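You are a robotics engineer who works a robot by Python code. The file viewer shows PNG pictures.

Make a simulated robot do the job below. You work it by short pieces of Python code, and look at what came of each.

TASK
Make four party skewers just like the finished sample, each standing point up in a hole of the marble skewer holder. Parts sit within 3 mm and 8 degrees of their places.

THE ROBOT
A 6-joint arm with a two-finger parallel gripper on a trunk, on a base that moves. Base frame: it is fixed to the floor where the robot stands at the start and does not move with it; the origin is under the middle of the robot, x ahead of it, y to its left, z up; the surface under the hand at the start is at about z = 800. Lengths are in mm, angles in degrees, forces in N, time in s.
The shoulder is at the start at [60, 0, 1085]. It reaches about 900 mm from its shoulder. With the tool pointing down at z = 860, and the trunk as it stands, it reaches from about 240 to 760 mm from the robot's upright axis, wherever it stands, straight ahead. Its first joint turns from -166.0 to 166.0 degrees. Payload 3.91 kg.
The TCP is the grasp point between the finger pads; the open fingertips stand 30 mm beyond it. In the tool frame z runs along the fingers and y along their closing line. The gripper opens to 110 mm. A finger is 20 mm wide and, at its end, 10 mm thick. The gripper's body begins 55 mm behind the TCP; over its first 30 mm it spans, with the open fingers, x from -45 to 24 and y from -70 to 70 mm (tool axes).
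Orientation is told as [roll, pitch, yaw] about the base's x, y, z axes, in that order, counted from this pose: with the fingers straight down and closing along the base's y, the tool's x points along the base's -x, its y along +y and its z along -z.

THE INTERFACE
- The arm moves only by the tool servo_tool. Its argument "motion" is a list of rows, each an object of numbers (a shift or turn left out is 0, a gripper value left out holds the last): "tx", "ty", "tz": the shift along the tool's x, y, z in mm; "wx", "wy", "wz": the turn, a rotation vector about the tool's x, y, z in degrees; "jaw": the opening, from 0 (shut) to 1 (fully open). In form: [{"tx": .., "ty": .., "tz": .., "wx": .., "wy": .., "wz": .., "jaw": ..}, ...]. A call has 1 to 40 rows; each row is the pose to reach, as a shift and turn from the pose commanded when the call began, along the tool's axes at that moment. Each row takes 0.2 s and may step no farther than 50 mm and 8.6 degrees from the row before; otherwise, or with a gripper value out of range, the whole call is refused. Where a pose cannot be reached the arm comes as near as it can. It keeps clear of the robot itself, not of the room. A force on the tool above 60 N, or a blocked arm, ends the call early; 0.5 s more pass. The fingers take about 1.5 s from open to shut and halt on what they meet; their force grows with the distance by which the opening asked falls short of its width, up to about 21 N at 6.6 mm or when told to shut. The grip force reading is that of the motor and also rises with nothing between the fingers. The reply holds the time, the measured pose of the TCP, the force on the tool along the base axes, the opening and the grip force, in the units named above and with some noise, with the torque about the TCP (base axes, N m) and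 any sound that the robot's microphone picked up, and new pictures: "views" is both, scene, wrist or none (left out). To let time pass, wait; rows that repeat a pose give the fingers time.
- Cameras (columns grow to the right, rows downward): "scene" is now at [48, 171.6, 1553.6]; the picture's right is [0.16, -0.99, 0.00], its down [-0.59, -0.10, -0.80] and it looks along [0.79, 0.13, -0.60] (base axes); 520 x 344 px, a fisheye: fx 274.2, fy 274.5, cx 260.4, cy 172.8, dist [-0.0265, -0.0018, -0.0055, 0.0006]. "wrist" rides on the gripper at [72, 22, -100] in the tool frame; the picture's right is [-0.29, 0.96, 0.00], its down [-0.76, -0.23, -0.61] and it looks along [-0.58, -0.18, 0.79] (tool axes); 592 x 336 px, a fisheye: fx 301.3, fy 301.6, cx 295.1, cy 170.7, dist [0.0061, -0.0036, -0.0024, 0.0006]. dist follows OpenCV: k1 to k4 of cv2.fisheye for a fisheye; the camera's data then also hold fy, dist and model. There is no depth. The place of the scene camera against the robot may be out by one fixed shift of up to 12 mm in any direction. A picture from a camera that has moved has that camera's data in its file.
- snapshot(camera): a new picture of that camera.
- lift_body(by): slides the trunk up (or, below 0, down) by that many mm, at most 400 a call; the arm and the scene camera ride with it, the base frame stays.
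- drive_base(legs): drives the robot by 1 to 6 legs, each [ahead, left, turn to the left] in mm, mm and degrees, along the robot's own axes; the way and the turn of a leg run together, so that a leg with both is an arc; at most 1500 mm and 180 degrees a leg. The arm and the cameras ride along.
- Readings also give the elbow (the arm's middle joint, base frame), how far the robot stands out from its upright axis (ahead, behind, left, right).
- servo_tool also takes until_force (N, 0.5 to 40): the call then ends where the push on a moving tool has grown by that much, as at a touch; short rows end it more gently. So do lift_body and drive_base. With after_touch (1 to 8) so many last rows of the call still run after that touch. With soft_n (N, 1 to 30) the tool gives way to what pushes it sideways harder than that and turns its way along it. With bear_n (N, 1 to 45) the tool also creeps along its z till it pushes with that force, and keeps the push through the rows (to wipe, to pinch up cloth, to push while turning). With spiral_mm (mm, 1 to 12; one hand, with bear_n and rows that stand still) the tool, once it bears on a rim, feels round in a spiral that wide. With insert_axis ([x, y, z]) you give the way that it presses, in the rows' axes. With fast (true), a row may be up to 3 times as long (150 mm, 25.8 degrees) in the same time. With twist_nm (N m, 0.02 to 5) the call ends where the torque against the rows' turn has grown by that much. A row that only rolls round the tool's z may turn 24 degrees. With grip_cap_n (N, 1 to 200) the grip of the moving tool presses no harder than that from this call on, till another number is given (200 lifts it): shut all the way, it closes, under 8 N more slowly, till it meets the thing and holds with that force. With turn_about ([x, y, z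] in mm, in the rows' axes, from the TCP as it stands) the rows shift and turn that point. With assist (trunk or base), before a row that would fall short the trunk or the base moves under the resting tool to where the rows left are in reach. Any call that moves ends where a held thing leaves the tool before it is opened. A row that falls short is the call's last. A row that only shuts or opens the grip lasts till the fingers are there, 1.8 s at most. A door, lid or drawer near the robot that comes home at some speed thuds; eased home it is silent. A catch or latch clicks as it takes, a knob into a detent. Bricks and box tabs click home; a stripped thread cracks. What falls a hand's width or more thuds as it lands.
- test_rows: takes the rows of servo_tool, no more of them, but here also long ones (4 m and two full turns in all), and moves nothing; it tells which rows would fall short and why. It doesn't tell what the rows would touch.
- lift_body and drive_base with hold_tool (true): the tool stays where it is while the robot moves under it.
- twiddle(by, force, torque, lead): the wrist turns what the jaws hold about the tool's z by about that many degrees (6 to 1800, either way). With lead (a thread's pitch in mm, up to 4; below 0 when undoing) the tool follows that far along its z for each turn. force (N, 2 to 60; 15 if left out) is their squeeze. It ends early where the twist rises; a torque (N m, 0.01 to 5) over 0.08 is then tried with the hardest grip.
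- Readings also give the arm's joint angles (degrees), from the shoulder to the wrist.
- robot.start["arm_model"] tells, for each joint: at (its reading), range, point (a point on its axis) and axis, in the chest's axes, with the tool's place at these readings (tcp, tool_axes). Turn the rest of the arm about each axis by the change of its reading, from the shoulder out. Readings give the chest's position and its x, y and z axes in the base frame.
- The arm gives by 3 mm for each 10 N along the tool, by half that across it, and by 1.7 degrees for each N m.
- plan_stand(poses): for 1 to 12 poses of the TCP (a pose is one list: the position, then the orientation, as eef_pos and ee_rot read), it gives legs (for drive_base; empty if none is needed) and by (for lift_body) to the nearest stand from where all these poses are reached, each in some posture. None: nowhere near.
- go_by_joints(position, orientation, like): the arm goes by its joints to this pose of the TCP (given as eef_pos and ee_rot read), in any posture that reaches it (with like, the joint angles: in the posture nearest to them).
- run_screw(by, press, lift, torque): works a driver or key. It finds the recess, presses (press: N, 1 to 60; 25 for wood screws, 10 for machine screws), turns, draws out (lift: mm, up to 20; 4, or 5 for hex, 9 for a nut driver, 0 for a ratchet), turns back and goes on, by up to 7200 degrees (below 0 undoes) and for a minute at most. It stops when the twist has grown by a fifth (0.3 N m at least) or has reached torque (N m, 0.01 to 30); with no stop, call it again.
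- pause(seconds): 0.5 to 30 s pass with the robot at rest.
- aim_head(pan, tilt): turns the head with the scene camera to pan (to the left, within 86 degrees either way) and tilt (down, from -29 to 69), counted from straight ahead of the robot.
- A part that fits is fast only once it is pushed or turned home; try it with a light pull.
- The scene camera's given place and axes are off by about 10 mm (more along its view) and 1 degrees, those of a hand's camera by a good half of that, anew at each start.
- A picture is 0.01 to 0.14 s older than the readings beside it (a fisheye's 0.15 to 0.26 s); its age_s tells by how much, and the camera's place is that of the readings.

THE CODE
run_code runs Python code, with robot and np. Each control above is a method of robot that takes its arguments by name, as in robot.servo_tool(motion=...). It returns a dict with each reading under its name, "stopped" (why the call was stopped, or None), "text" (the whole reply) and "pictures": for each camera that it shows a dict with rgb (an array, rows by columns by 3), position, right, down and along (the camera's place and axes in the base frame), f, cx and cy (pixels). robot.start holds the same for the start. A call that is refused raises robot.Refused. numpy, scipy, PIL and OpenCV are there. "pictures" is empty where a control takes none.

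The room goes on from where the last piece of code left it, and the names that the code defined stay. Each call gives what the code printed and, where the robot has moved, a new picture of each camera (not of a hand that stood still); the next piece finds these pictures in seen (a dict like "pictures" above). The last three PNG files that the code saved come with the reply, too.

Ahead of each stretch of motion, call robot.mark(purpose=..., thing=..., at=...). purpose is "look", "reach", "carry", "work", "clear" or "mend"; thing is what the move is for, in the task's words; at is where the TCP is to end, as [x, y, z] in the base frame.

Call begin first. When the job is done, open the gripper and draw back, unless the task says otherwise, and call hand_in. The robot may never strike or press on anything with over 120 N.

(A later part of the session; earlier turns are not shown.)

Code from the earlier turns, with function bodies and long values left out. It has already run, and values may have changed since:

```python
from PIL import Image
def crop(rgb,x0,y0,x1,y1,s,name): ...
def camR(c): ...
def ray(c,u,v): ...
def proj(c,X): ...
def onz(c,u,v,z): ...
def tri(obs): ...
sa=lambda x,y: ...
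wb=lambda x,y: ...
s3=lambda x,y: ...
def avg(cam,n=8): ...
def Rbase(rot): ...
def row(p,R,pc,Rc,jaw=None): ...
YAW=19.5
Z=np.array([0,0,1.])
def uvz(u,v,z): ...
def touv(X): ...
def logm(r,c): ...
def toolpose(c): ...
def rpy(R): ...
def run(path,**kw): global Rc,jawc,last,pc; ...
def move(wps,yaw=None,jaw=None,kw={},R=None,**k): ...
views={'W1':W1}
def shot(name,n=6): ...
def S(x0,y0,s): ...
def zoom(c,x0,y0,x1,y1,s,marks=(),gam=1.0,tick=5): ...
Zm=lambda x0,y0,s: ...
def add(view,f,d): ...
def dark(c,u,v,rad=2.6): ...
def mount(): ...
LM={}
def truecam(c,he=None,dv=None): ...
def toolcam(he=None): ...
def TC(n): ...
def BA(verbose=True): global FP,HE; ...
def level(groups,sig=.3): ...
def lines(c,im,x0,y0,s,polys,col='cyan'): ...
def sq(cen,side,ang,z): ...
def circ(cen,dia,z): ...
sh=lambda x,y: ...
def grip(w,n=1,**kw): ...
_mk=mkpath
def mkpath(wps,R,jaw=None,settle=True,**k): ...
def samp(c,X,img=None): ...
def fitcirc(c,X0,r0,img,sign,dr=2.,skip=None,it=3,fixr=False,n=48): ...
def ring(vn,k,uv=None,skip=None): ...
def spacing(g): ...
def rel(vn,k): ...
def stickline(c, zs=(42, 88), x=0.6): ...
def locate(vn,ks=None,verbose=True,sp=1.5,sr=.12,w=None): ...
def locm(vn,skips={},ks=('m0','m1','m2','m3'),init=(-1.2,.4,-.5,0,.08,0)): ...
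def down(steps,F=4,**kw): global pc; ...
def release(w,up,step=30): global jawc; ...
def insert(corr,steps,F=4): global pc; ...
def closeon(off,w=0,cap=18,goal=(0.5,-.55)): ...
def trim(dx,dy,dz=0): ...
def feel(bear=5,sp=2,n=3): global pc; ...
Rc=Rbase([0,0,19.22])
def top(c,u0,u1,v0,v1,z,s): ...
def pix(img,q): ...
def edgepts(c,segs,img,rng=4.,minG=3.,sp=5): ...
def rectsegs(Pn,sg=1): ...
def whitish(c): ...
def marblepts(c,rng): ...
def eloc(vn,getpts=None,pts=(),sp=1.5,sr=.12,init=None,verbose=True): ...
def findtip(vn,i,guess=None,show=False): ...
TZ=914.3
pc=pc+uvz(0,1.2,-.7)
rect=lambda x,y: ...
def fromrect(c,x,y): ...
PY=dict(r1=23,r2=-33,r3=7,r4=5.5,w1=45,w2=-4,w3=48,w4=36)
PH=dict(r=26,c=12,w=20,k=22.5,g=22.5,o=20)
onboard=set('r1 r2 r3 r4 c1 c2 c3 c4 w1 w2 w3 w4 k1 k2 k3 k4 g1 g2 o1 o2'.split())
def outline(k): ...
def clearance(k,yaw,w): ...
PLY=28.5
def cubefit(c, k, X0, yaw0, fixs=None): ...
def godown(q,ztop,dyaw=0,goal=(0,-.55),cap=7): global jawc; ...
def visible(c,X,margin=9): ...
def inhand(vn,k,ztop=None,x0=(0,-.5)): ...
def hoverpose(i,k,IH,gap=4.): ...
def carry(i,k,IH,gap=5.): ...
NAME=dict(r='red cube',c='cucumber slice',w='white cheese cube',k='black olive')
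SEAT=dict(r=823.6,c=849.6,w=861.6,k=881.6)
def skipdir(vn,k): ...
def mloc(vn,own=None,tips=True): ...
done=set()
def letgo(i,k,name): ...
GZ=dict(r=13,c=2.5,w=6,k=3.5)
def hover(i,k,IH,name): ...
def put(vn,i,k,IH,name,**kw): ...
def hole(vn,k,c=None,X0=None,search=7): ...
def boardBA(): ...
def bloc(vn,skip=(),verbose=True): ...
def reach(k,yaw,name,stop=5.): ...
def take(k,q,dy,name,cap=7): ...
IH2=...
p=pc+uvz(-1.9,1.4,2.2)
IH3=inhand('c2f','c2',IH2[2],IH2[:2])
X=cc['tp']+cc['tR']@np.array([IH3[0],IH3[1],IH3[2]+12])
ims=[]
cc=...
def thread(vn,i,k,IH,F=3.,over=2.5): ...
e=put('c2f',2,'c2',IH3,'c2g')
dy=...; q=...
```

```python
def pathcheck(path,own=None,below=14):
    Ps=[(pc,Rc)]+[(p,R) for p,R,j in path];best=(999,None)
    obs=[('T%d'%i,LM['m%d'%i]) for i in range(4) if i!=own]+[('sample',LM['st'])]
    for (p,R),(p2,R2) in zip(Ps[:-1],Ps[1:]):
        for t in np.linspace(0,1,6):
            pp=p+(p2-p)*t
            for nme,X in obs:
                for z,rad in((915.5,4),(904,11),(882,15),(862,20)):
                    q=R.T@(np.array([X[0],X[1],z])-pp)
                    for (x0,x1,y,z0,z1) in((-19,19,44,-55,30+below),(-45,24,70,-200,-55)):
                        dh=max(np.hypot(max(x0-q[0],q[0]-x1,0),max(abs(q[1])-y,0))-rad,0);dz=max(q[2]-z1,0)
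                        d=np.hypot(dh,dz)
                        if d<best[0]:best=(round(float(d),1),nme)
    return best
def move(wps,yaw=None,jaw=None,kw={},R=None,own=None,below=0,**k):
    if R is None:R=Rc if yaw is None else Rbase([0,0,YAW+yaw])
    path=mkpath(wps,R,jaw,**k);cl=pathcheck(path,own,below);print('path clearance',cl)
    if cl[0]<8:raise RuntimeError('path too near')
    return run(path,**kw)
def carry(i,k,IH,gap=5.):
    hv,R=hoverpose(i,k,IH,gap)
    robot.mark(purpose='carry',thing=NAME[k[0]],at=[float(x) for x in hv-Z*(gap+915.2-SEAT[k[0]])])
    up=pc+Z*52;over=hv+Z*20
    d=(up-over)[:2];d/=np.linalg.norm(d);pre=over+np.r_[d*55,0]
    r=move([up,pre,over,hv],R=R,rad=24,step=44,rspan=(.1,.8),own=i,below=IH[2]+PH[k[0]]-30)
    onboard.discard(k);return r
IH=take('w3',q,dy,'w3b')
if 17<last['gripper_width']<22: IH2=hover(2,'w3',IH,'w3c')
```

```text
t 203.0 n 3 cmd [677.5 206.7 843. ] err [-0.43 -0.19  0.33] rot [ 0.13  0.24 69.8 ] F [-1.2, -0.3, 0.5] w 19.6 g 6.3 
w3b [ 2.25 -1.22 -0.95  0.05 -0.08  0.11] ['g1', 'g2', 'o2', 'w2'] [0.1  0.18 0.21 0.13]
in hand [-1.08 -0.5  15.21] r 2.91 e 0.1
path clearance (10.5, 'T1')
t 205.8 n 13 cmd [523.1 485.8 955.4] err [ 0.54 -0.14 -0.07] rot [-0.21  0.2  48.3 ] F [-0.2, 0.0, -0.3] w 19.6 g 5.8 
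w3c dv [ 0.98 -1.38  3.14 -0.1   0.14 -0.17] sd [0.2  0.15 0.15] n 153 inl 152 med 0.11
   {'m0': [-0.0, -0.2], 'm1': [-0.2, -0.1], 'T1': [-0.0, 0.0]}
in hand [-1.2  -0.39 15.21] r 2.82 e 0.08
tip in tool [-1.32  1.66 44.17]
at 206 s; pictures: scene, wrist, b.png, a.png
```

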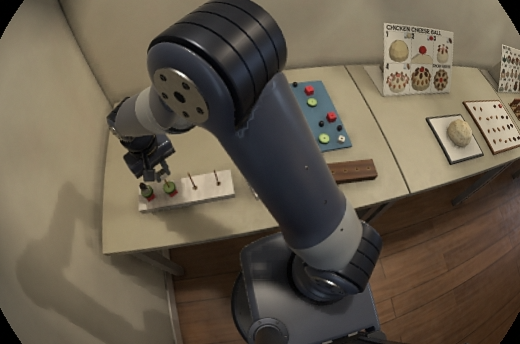

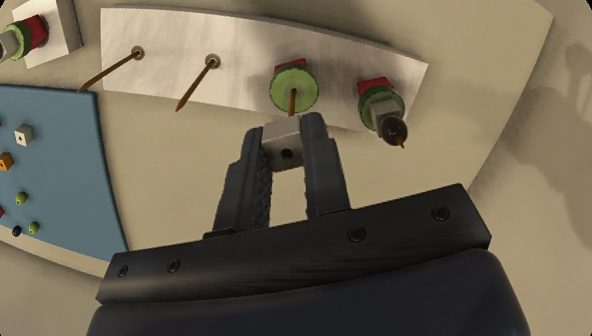

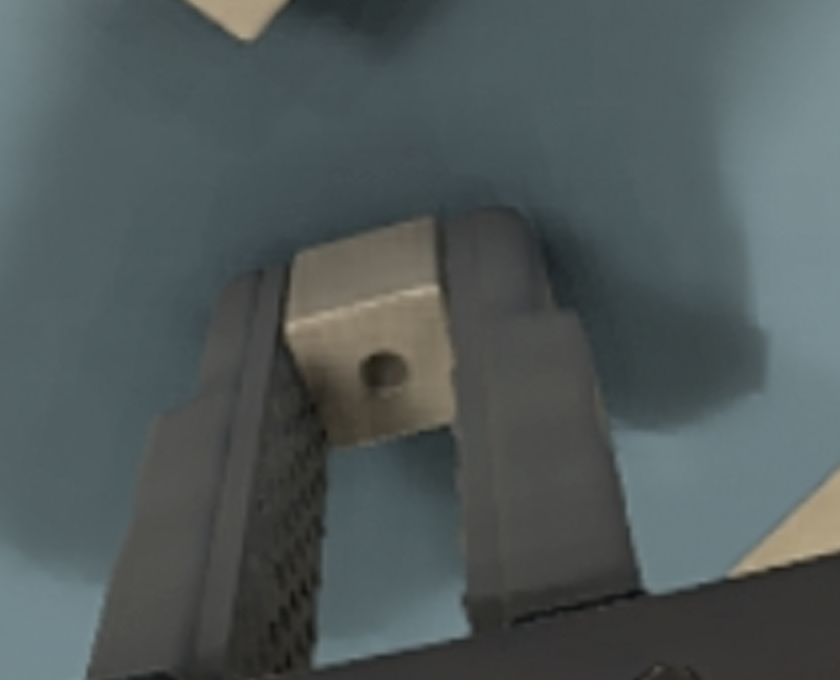

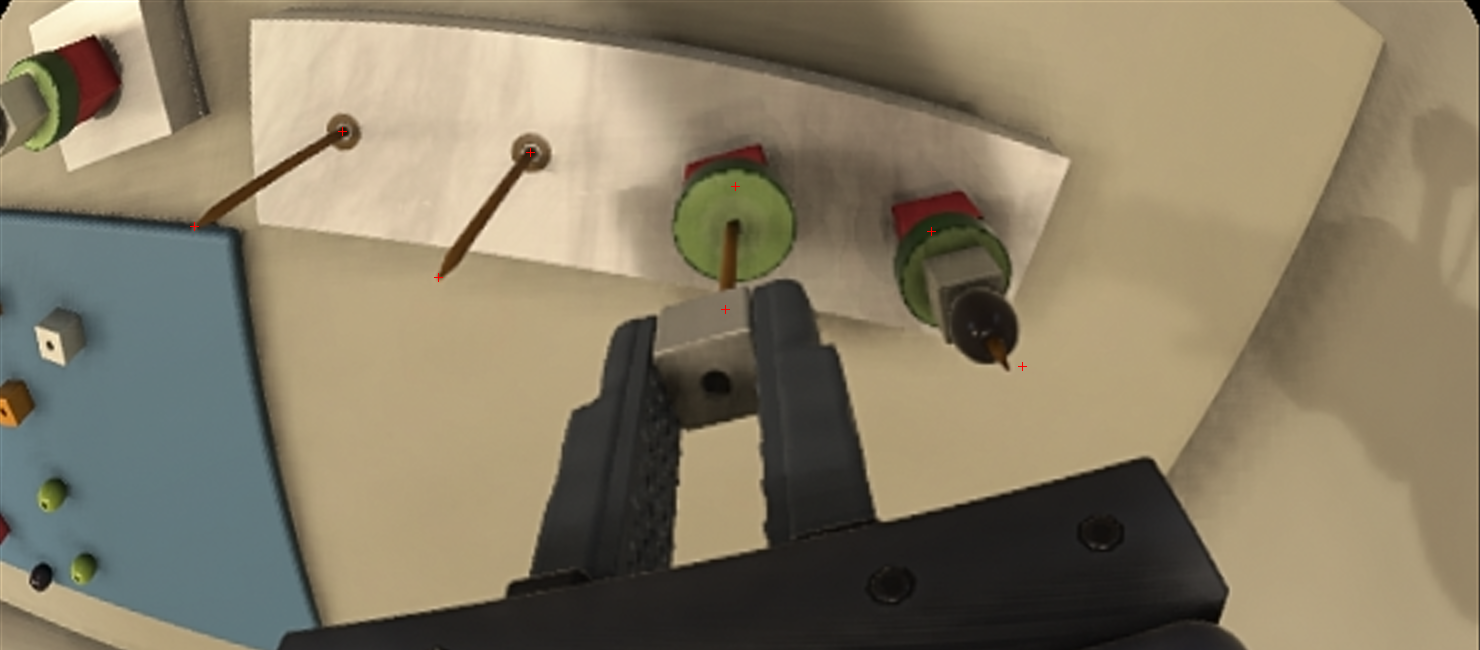

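```python
def relook(i,k,IH,name):
    robot.pause(seconds=0.5);c=shot(name);mloc(name,i);IH2=inhand(name,k,IH[2],IH[:2]);print('tip in tool',rel(name,'T%d'%i).round(2));return IH2
def hover(i,k,IH,name):
    carry(i,k,IH);c=shot(name);mloc(name,i);cc=TC(name);IH2=inhand(name,k,IH[2],IH[:2]);q=rel(name,'T%d'%i);print('tip in tool',q.round(2))
    if cc['tp'][2]-pc[2]>1.3:IH2=relook(i,k,IH,name);c=views[name];cc=TC(name)
    zoom(c,0,0,592,260,2.5,marks=[(*proj(cc,LM[k]),'red') for k in('T0','T1','T2','T3','m0','m1','m2','m3')]).save('a.png');return IH2
IH2=relook(2,'w3',IH,'w3c')
e=put('w3c',2,'w3',IH2,'w3d')
if abs(e)<4:
    letgo(2,'w3','w3e')
    print(robot.test_rows(motion=[row(uvz(879,22,z),Rbase([0,0,YAW+20]),pc,Rc) for z in(910,841)])['text'])
    q,dy=reach('k4',20,'k4a')
```

```text
w3c dv [ 0.87 -0.95 -0.31 -0.03  0.14 -0.16] sd [0.19 0.16 0.15] n 154 inl 153 med 0.1
   {'m0': [-0.1, -0.2], 'T0': [0.5, -1.8], 'm1': [-0.1, -0.2], 'T1': [-0.1, -0.0]}
in hand [-1.13 -0.4  15.21] r 2.78 e 0.06
tip in tool [-0.93  1.5  41.15]
gap 5.0 (by command 4.7) corr [-0.16  2.25] total 58.6
STOPPED stopped in row 21: the force on the tool changed by as much as was asked; the commanded pose now lies on the row's line, as far along as the tool got
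t 211.1 n 21 cmd [523.  491.1 896.2] err [0. 0. 0.] rot [-0.06  0.19 48.19] F [0.3, -0.5, 0.6] w 19.6 g 5.8 
went 58.8 of 58.6
w3d dv [ 1.4  -1.71  0.43 -0.13  0.   -0.05] sd [0.12 0.1  0.11] n 127 inl 126 med 0.1
   {'m0': [-0.3, -0.2], 'm1': [-0.4, -0.2], 'T1': [0.0, -0.1]}
piece foot off axis [-0.4  0.3] z over seat -0.2
t 212.6 n 4 cmd [522.9 490.3 958. ] err [1.21 1.72 0.48] rot [-0.22  0.16 48.26] F [0.4, -0.4, -0.5] w 31.5 g 0.1 
w3e dv [ 0.05 -2.43  0.35 -0.01  0.24 -0.13] sd [0.21 0.15 0.17] n 148 inl 146 med 0.1
   {'m0': [-0.2, -0.2], 'T0': [1.8, -2.0], 'm1': [-0.1, -0.2], 'T1': [-0.0, 0.0]}
tip 2 [525.85 488.75 914.3 ] lean [ 0.7 -0. ] sc 0.025
every row is in reach
finger clearance (np.float64(30.3), 'r3')
path clearance (12.3, 'T2')
t 217.7 n 21 cmd [878.7  23.  845.9] err [2.1  0.66 0.86] rot [ 0.06 -0.23 39.58] F [0.4, -0.2, -0.1] w 36.5 g 0.1 
k4a [-0.29 -2.37 -1.07  0.01 -0.   -0.08] ['g1', 'k4', 'r3'] [0.17 0.19 0.16]
hole [ 0.01 -0.09  0.  ] 2.57 0.05
in tool [ 0.44  0.21 16.87] dyaw 0
at 218 s; pictures: scene, wrist, c.png, a.png, b.png
```

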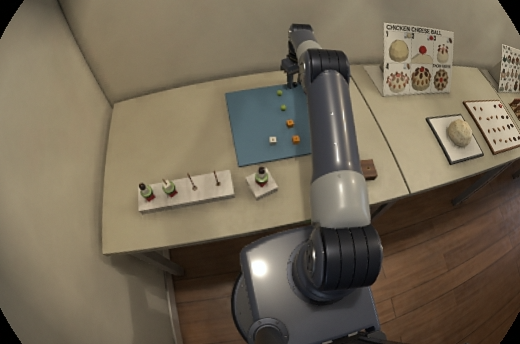

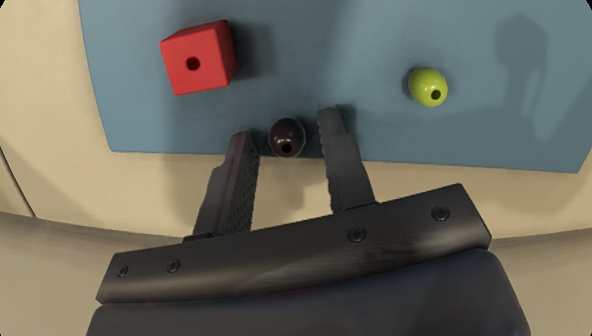

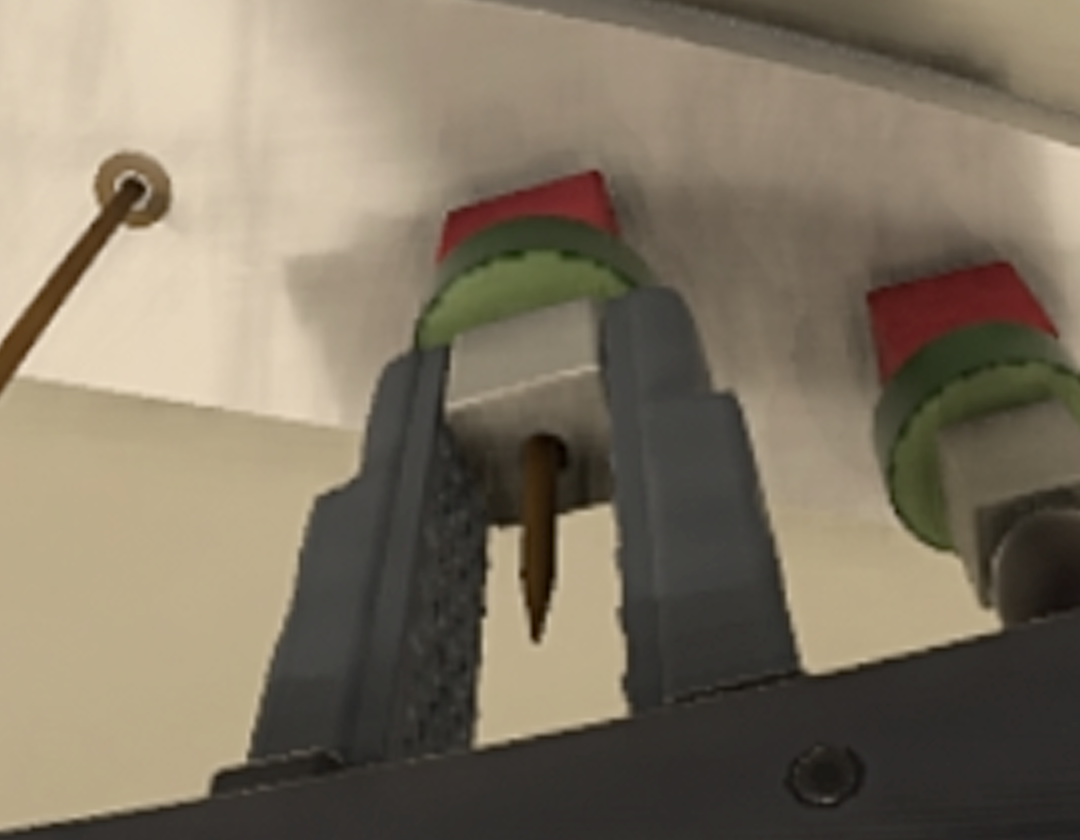

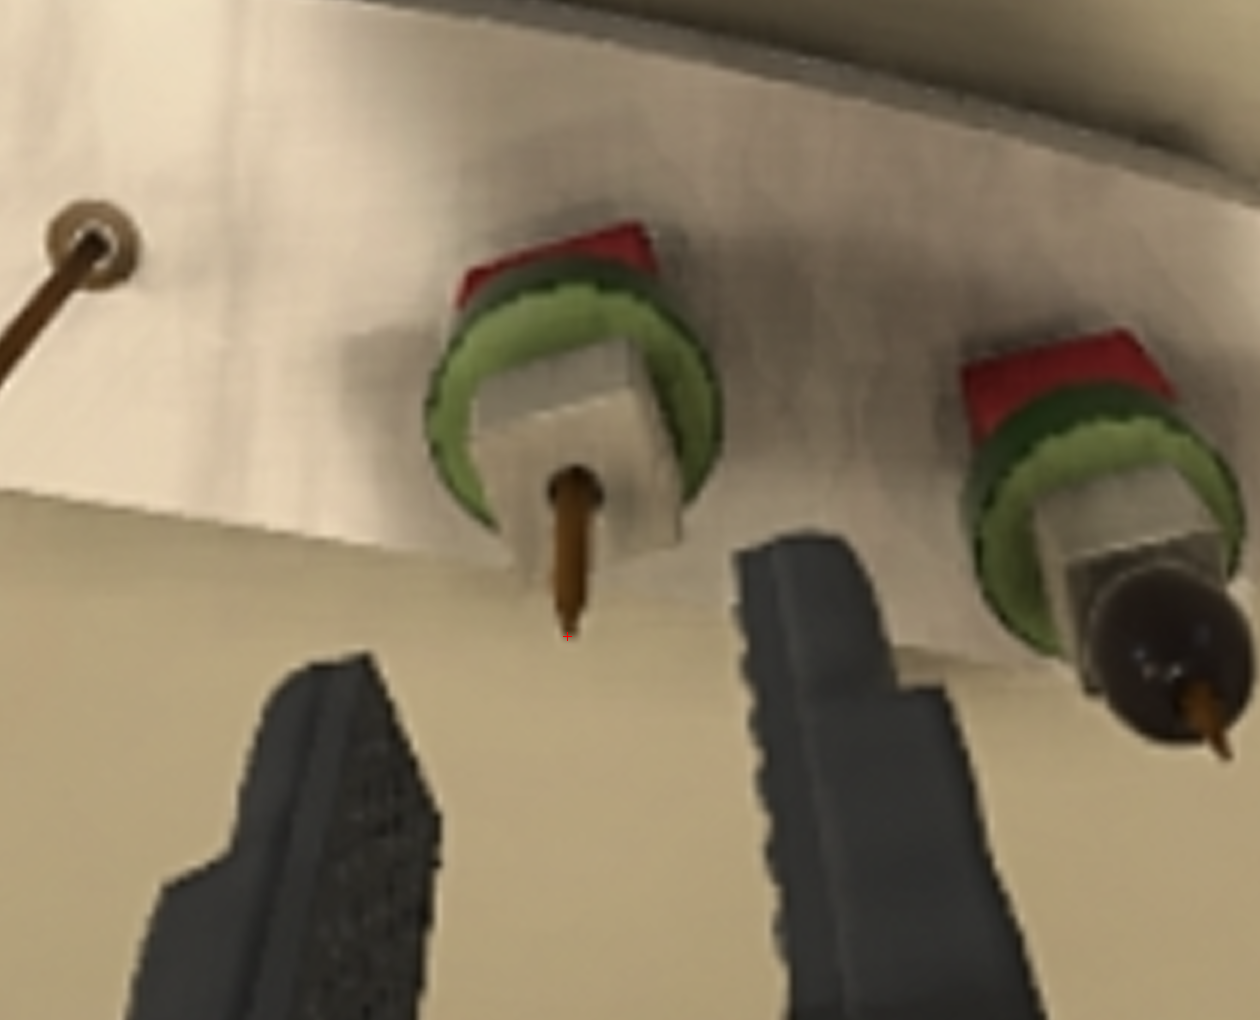

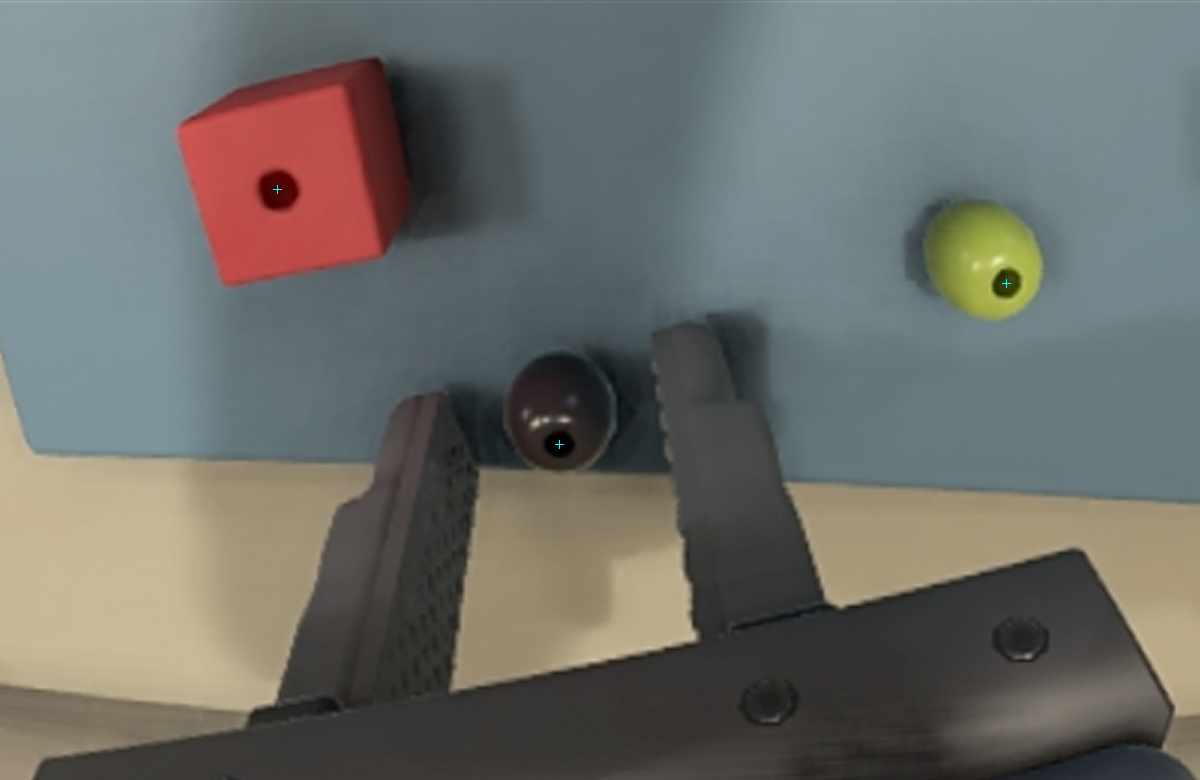

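```python
GZ['k']=4.5
IH=take('k4',q,0,'k4b',cap=6)
if 15<last['gripper_width']<21: IH2=hover(2,'k4',IH,'k4c')
zoom(views['k4c'],250,80,320,180,7,gam=.6).save('c.png')
```

```text
t 220.1 n 3 cmd [878.   23.6 842. ] err [ 0.46  0.84 -0.63] rot [ 0.1   0.21 39.39] F [-0.2, 0.1, -0.3] w 18.4 g 5.2 
k4b [-0.49 -0.72  0.02 -0.    0.    0.  ] ['g1', 'r3'] [0.01 0.01]
in hand [-0.94 -0.37 12.59] r 2.6 e 0.08
z by y 13.2
in hand [-1.14 -0.43 12.9 ] r 2.61 e 0.08
path clearance (18.9, 'T1')
t 225.3 n 21 cmd [524.6 488.6 954.6] err [ 1.14  0.09 -1.02] rot [-0.08 -0.04 47.66] F [0.0, 0.5, -0.4] w 18.4 g 5.5 
k4c dv [-0.45 -0.78  1.29 -0.1   0.25  0.02] sd [0.21 0.16 0.16] n 154 inl 152 med 0.1
   {'m0': [-0.2, -0.2], 'T0': [0.4, -0.4], 'm1': [-0.2, -0.2], 'T1': [-0.1, 0.1]}
in hand [-1.16 -0.32 12.9 ] r 2.62 e 0.12
tip in tool [-1.12  0.19 40.57]
at 225 s; pictures: scene, wrist, b.png, a.png, c.png
```

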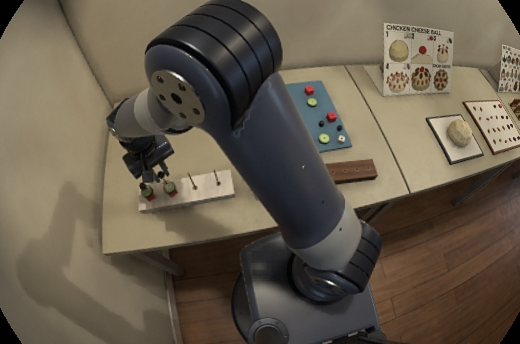

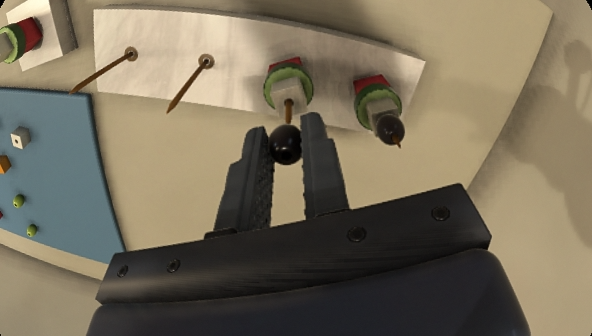

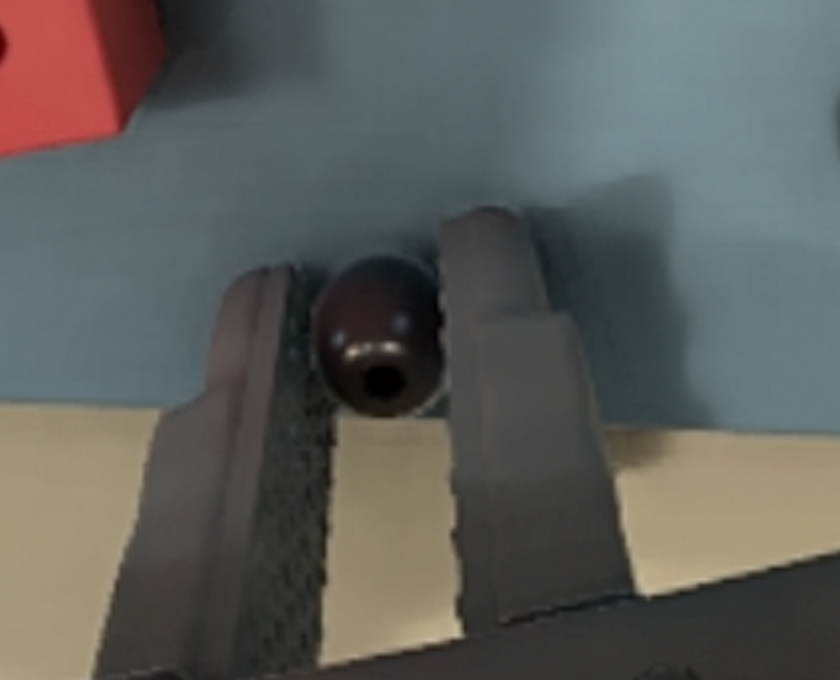

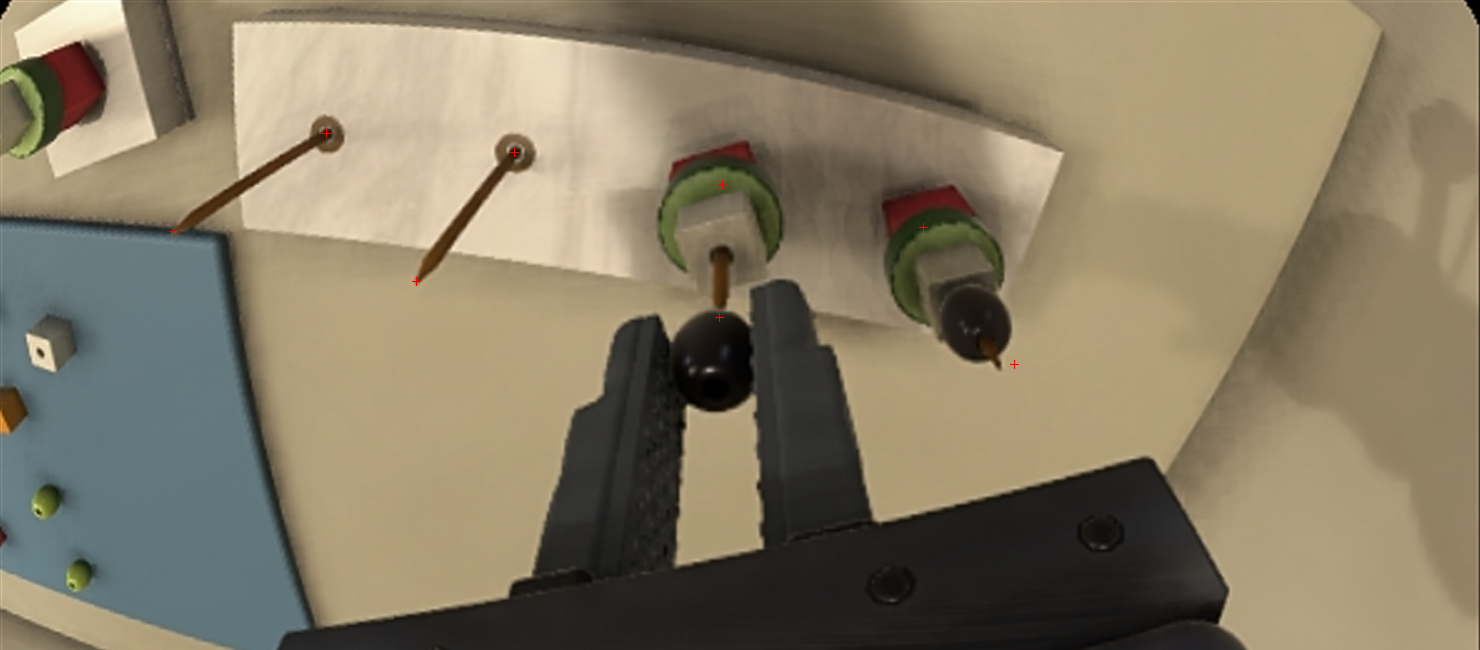

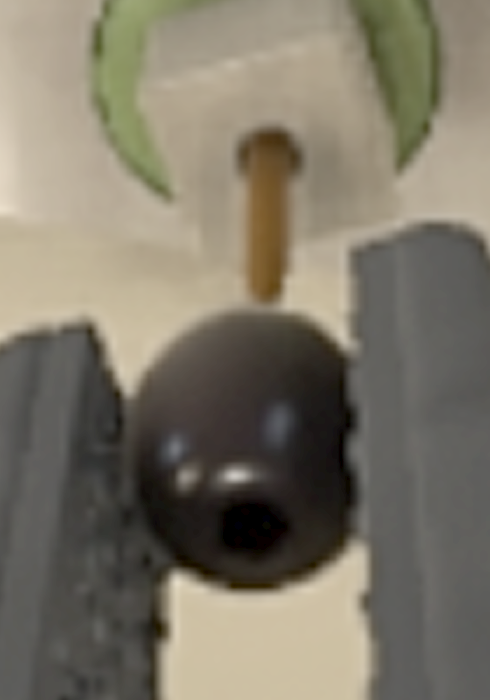

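```python
e=put('k4c',2,'k4',IH2,'k4d')
if abs(e)<3.5:
    letgo(2,'k4','k4e');done.add(2)
    print(PY['r3'],cubefit(TC('k4a'),'r3',LM['r3'],9)[1])
    q,dy=reach('r3',PY['r3'],'r3a')
```

```text
gap 5.3 (by command 4.7) corr [0.15 0.58] total 38.9
STOPPED stopped in row 17: the force on the tool changed by as much as was asked; the commanded pose now lies on the row's line, as far along as the tool got
t 229.2 n 17 cmd [525.5 488.6 916.6] err [0. 0. 0.] rot [-0.11 -0.03 47.67] F [-0.4, 0.0, -0.3] w 18.4 g 5.5 
went 38.1 of 38.9
k4d dv [-0.34 -1.47 -0.59 -0.09  0.24  0.  ] sd [0.15 0.11 0.12] n 137 inl 136 med 0.09
   {'m0': [-0.1, -0.3], 'T0': [0.5, -0.6], 'm1': [-0.3, -0.2], 'T1': [-0.0, 0.1]}
piece foot off axis [ 0.5 -1.2] z over seat -0.0
t 230.5 n 4 cmd [523.7 489.  958. ] err [ 1.42  0.39 -1.33] rot [-0.06  0.04 47.71] F [-0.5, 0.2, 0.1] w 31.4 g 0.0 
k4e dv [ 0.37 -1.29 -3.08  0.    0.12 -0.03] sd [0.19 0.14 0.15] n 147 inl 146 med 0.1
   {'m0': [-0.2, -0.2], 'm1': [-0.1, -0.2], 'T1': [-0.0, -0.0]}
tip 2 [527.1  488.15 914.3 ] lean [ 1.9 -0.6] sc 0.069
10.998556773314599 11.154315924020185
finger clearance (np.float64(24.1), 'c4')
path clearance (12.4, 'T2')
t 236.5 n 21 cmd [835.4 -18.2 855.4] err [ 1.56 -1.2  -1.5 ] rot [-0.04  0.25 30.41] F [0.5, -0.4, 0.0] w 43.4 g 0.0 
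r3a [-1.85  0.33 -0.23  0.06  0.03 -0.02] ['c4', 'g1', 'g2', 'r3'] [0.16 0.11 0.04 0.23]
hole [ 0.11 -0.07  0.  ] 3.12 0.06
cube [-0.4  -0.03  0.  ] 11.5 25.28 35
in tool [-0.64 -1.23 20.43] dyaw 0.6
at 237 s; pictures: scene, wrist, c.png, a.png, b.png
```

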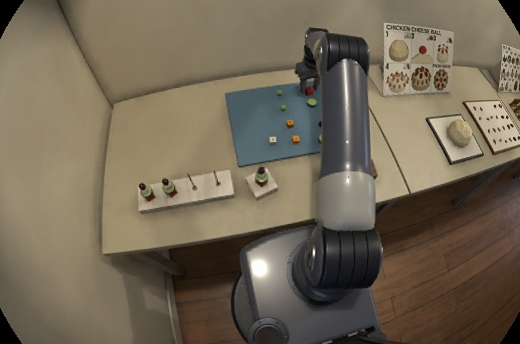

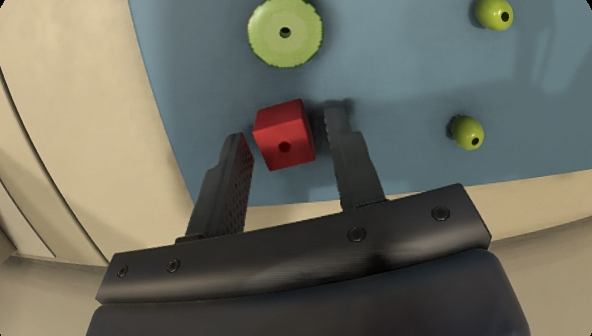

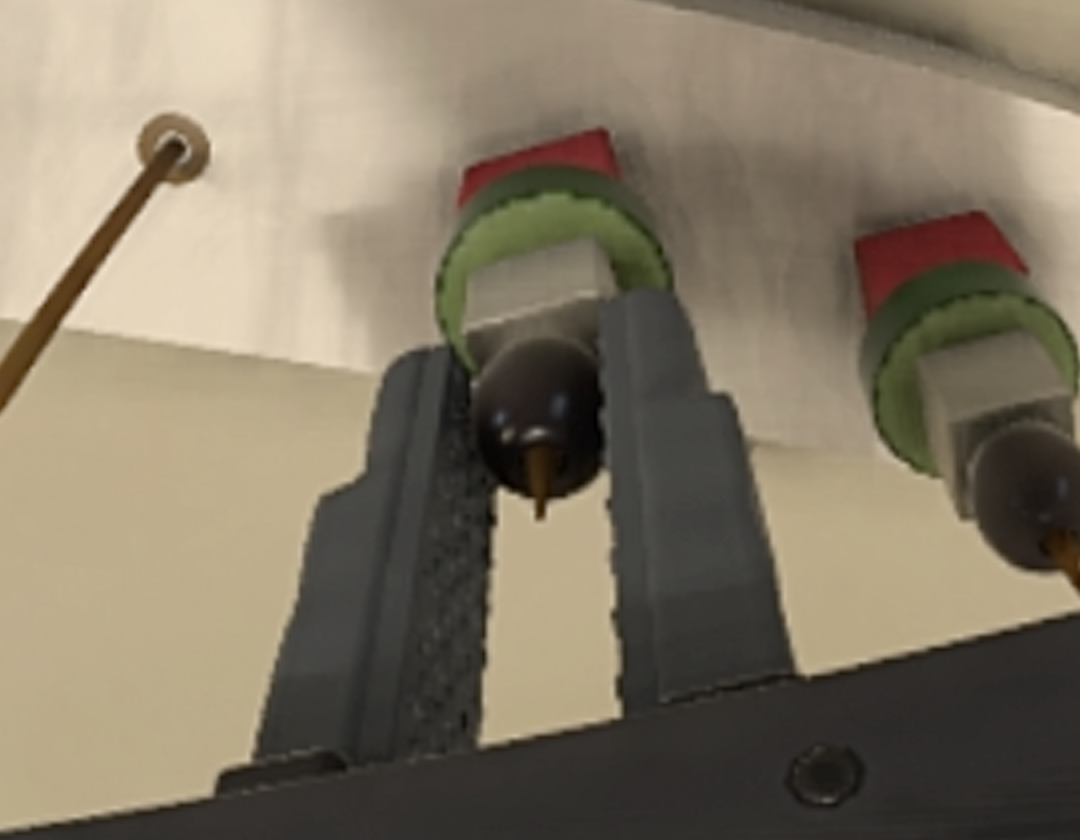

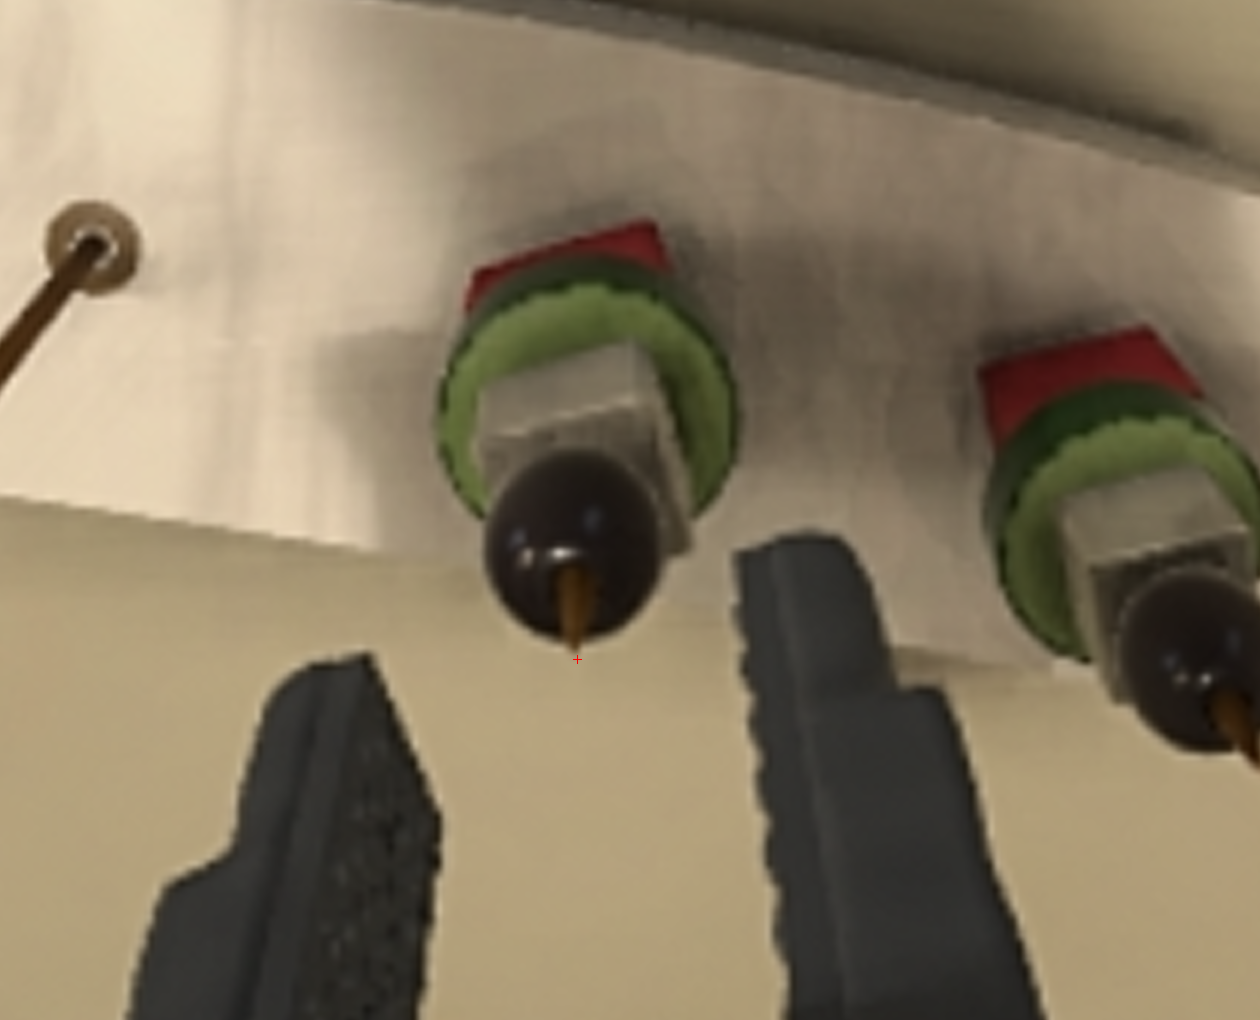

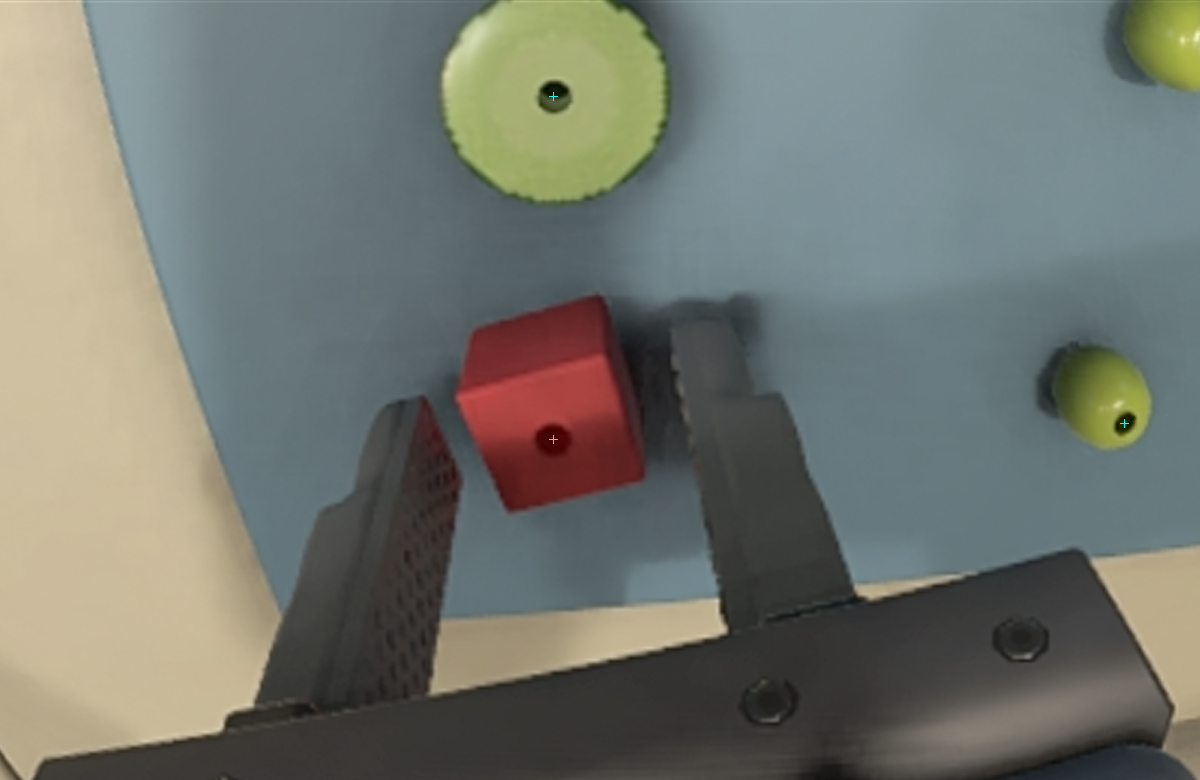

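```python
def mkpath(wps,R,jaw=None,settle=True,**k):
    out=_mk(wps,R,jaw,**k)
    if settle and len(out)<38:
        p,Rr,j=out[-1];q=out[-2][0] if len(out)>1 else pc
        d=q-p;n=np.linalg.norm(d);u_=d/max(n,1e-6)
        tail=[1.6,.3,0] if n>7 else [min(.4,n/3),0]
        out=out[:-1]+[(p+u_*t,Rr,j) for t in tail]
    return out
IH=take('r3',q,dy,'r3b')
if 23<last['gripper_width']<28: IH2=hover(1,'r3',IH,'r3c')
```

```text
t 238.5 n 3 cmd [836.1 -18.7 852. ] err [ 0.91  0.11 -0.99] rot [-0.12  0.21 30.35] F [-0.1, 0.2, -0.5] w 25.8 g 6.3 
r3b [-0.84  0.09  0.64  0.01 -0.01  0.04] ['c4', 'g1', 'g2'] [0.02 0.07 0.04]
in hand [ 0.26 -0.55 18.39] r 3.28 e 0.05
path clearance (18.2, 'T2')
t 243.4 n 21 cmd [528.6 419.5 964.6] err [-0.27  2.13  0.8 ] rot [ 0.02  0.08 48.08] F [-0.3, -0.1, -0.3] w 25.7 g 5.4 
r3c dv [ 1.35 -1.08 -1.46 -0.13  0.04 -0.1 ] sd [0.23 0.19 0.19] n 141 inl 137 med 0.12
   {'m0': [-0.2, -0.1], 'T0': [0.1, -0.1], 'm1': [-0.2, -0.1]}
in hand [ 0.39 -0.47 18.39] r 2.97 e 0.1
tip in tool [ 0.96 -0.79 49.63]
at 243 s; pictures: scene, wrist, b.png, a.png
```

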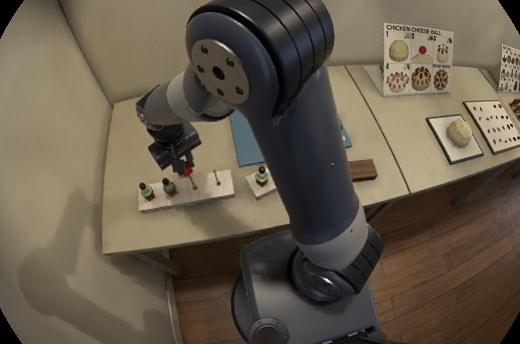

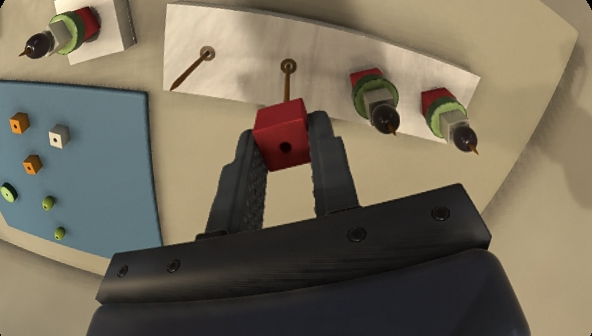

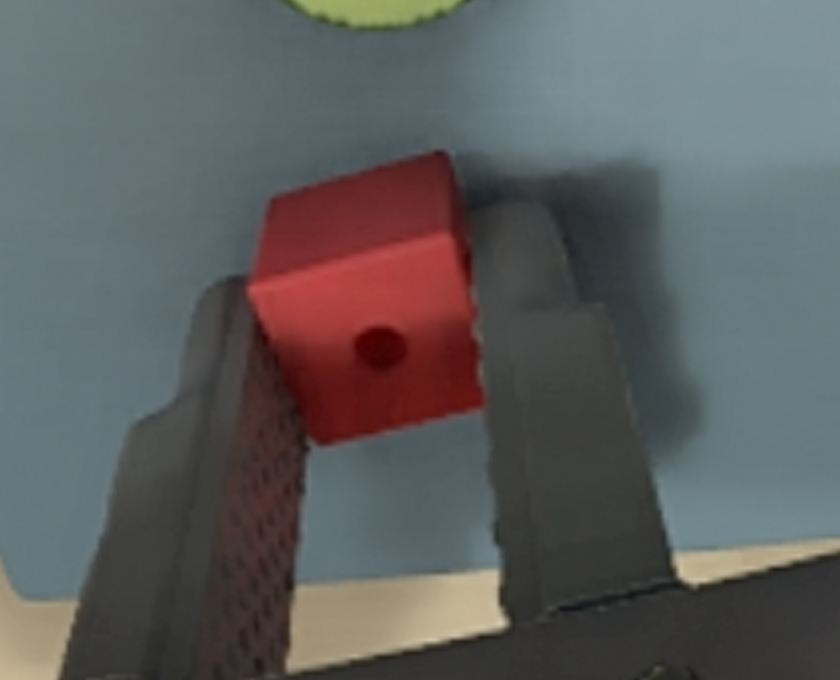

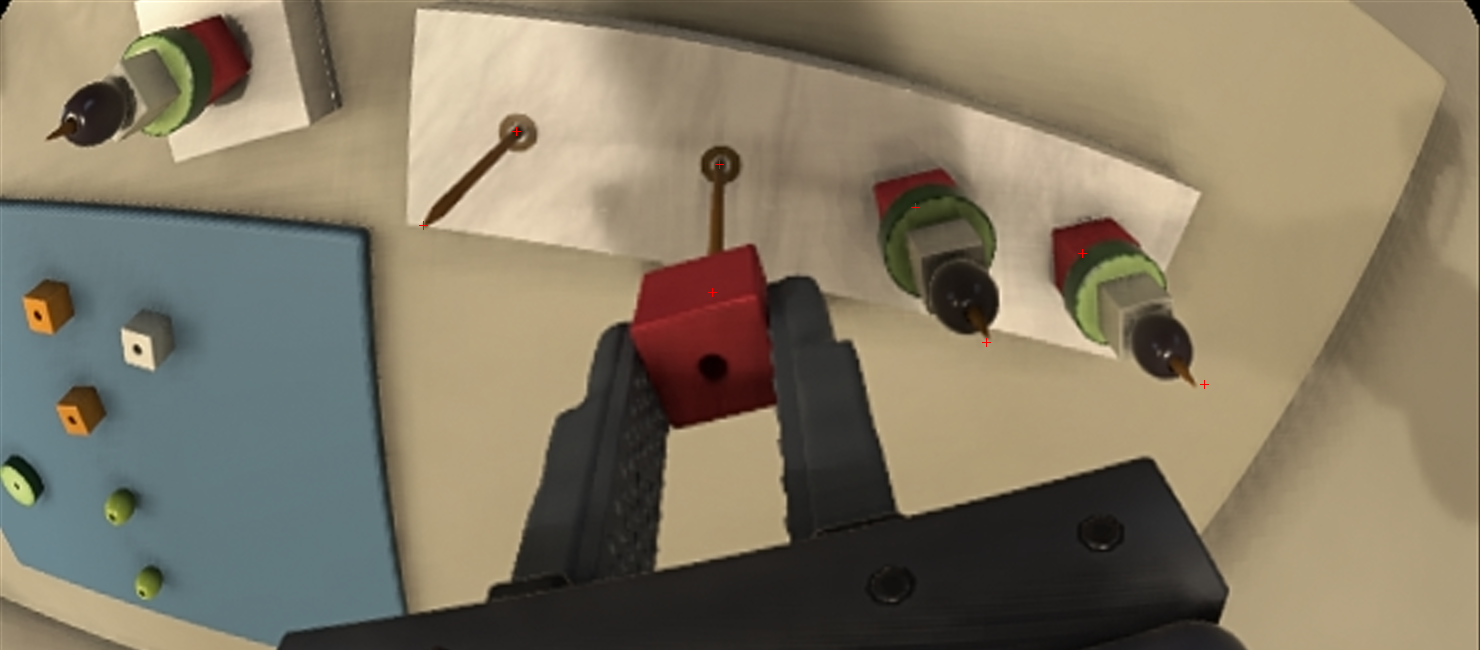

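```python
e=put('r3c',1,'r3',IH2,'r3d')
if abs(e)<3.5:
    letgo(1,'r3','r3e')
    q,dy=reach('c4',PLY,'c4a')
```

```text
gap 4.3 (by command 4.7) corr [ 1.02 -0.1 ] total 95.9
STOPPED stopped in row 26: the force on the tool changed by as much as was asked; the commanded pose now lies on the row's line, as far along as the tool got
t 249.2 n 28 cmd [525.7 418.5 871.5] err [0. 0. 0.] rot [ 0.06 -0.   48.02] F [-0.9, 2.0, 0.2] w 25.7 g 5.7 
went 93.5 of 95.9
r3d dv [ 0.21 -1.16 -0.9  -0.16  0.16 -0.06] sd [0.11 0.09 0.11] n 129 inl 129 med 0.09
   {'m0': [-0.5, -0.4], 'T0': [0.0, -1.4]}
piece foot off axis [-0.3 -2.1] z over seat 2.6
t 251.1 n 7 cmd [525.1 418.8 958. ] err [ 1.12 -0.09 -0.31] rot [ 0.07  0.15 47.91] F [-0.7, 0.7, 1.0] w 37.4 g 0.0 
r3e dv [ 0.21 -1.8  -0.54 -0.11  0.02  0.05] sd [0.33 0.23 0.19] n 151 inl 147 med 0.11
   {'m0': [-0.4, -0.2], 'T0': [0.1, -0.7]}
tip 1 [524.06 415.32 914.3 ] lean [-1.4 -3.5] sc 0.021
finger clearance (np.float64(62.3), 'g2')
path clearance (12.3, 'T1')
t 255.8 n 19 cmd [781.7 -12.5 845.9] err [1.36 1.39 0.55] rot [ 0.23 -0.03 48.23] F [0.2, 0.0, -0.4] w 52.7 g 0.0 
c4a [ 0.09 -2.75 -0.77  0.04 -0.02 -0.02] ['c4', 'g2', 'o2'] [0.11 0.18 0.12]
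hole [0.06 0.03 0.  ] 2.54 0.05
in tool [-0.06 -0.2  26.08] dyaw 0
at 256 s; pictures: scene, wrist, c.png, a.png, b.png
```

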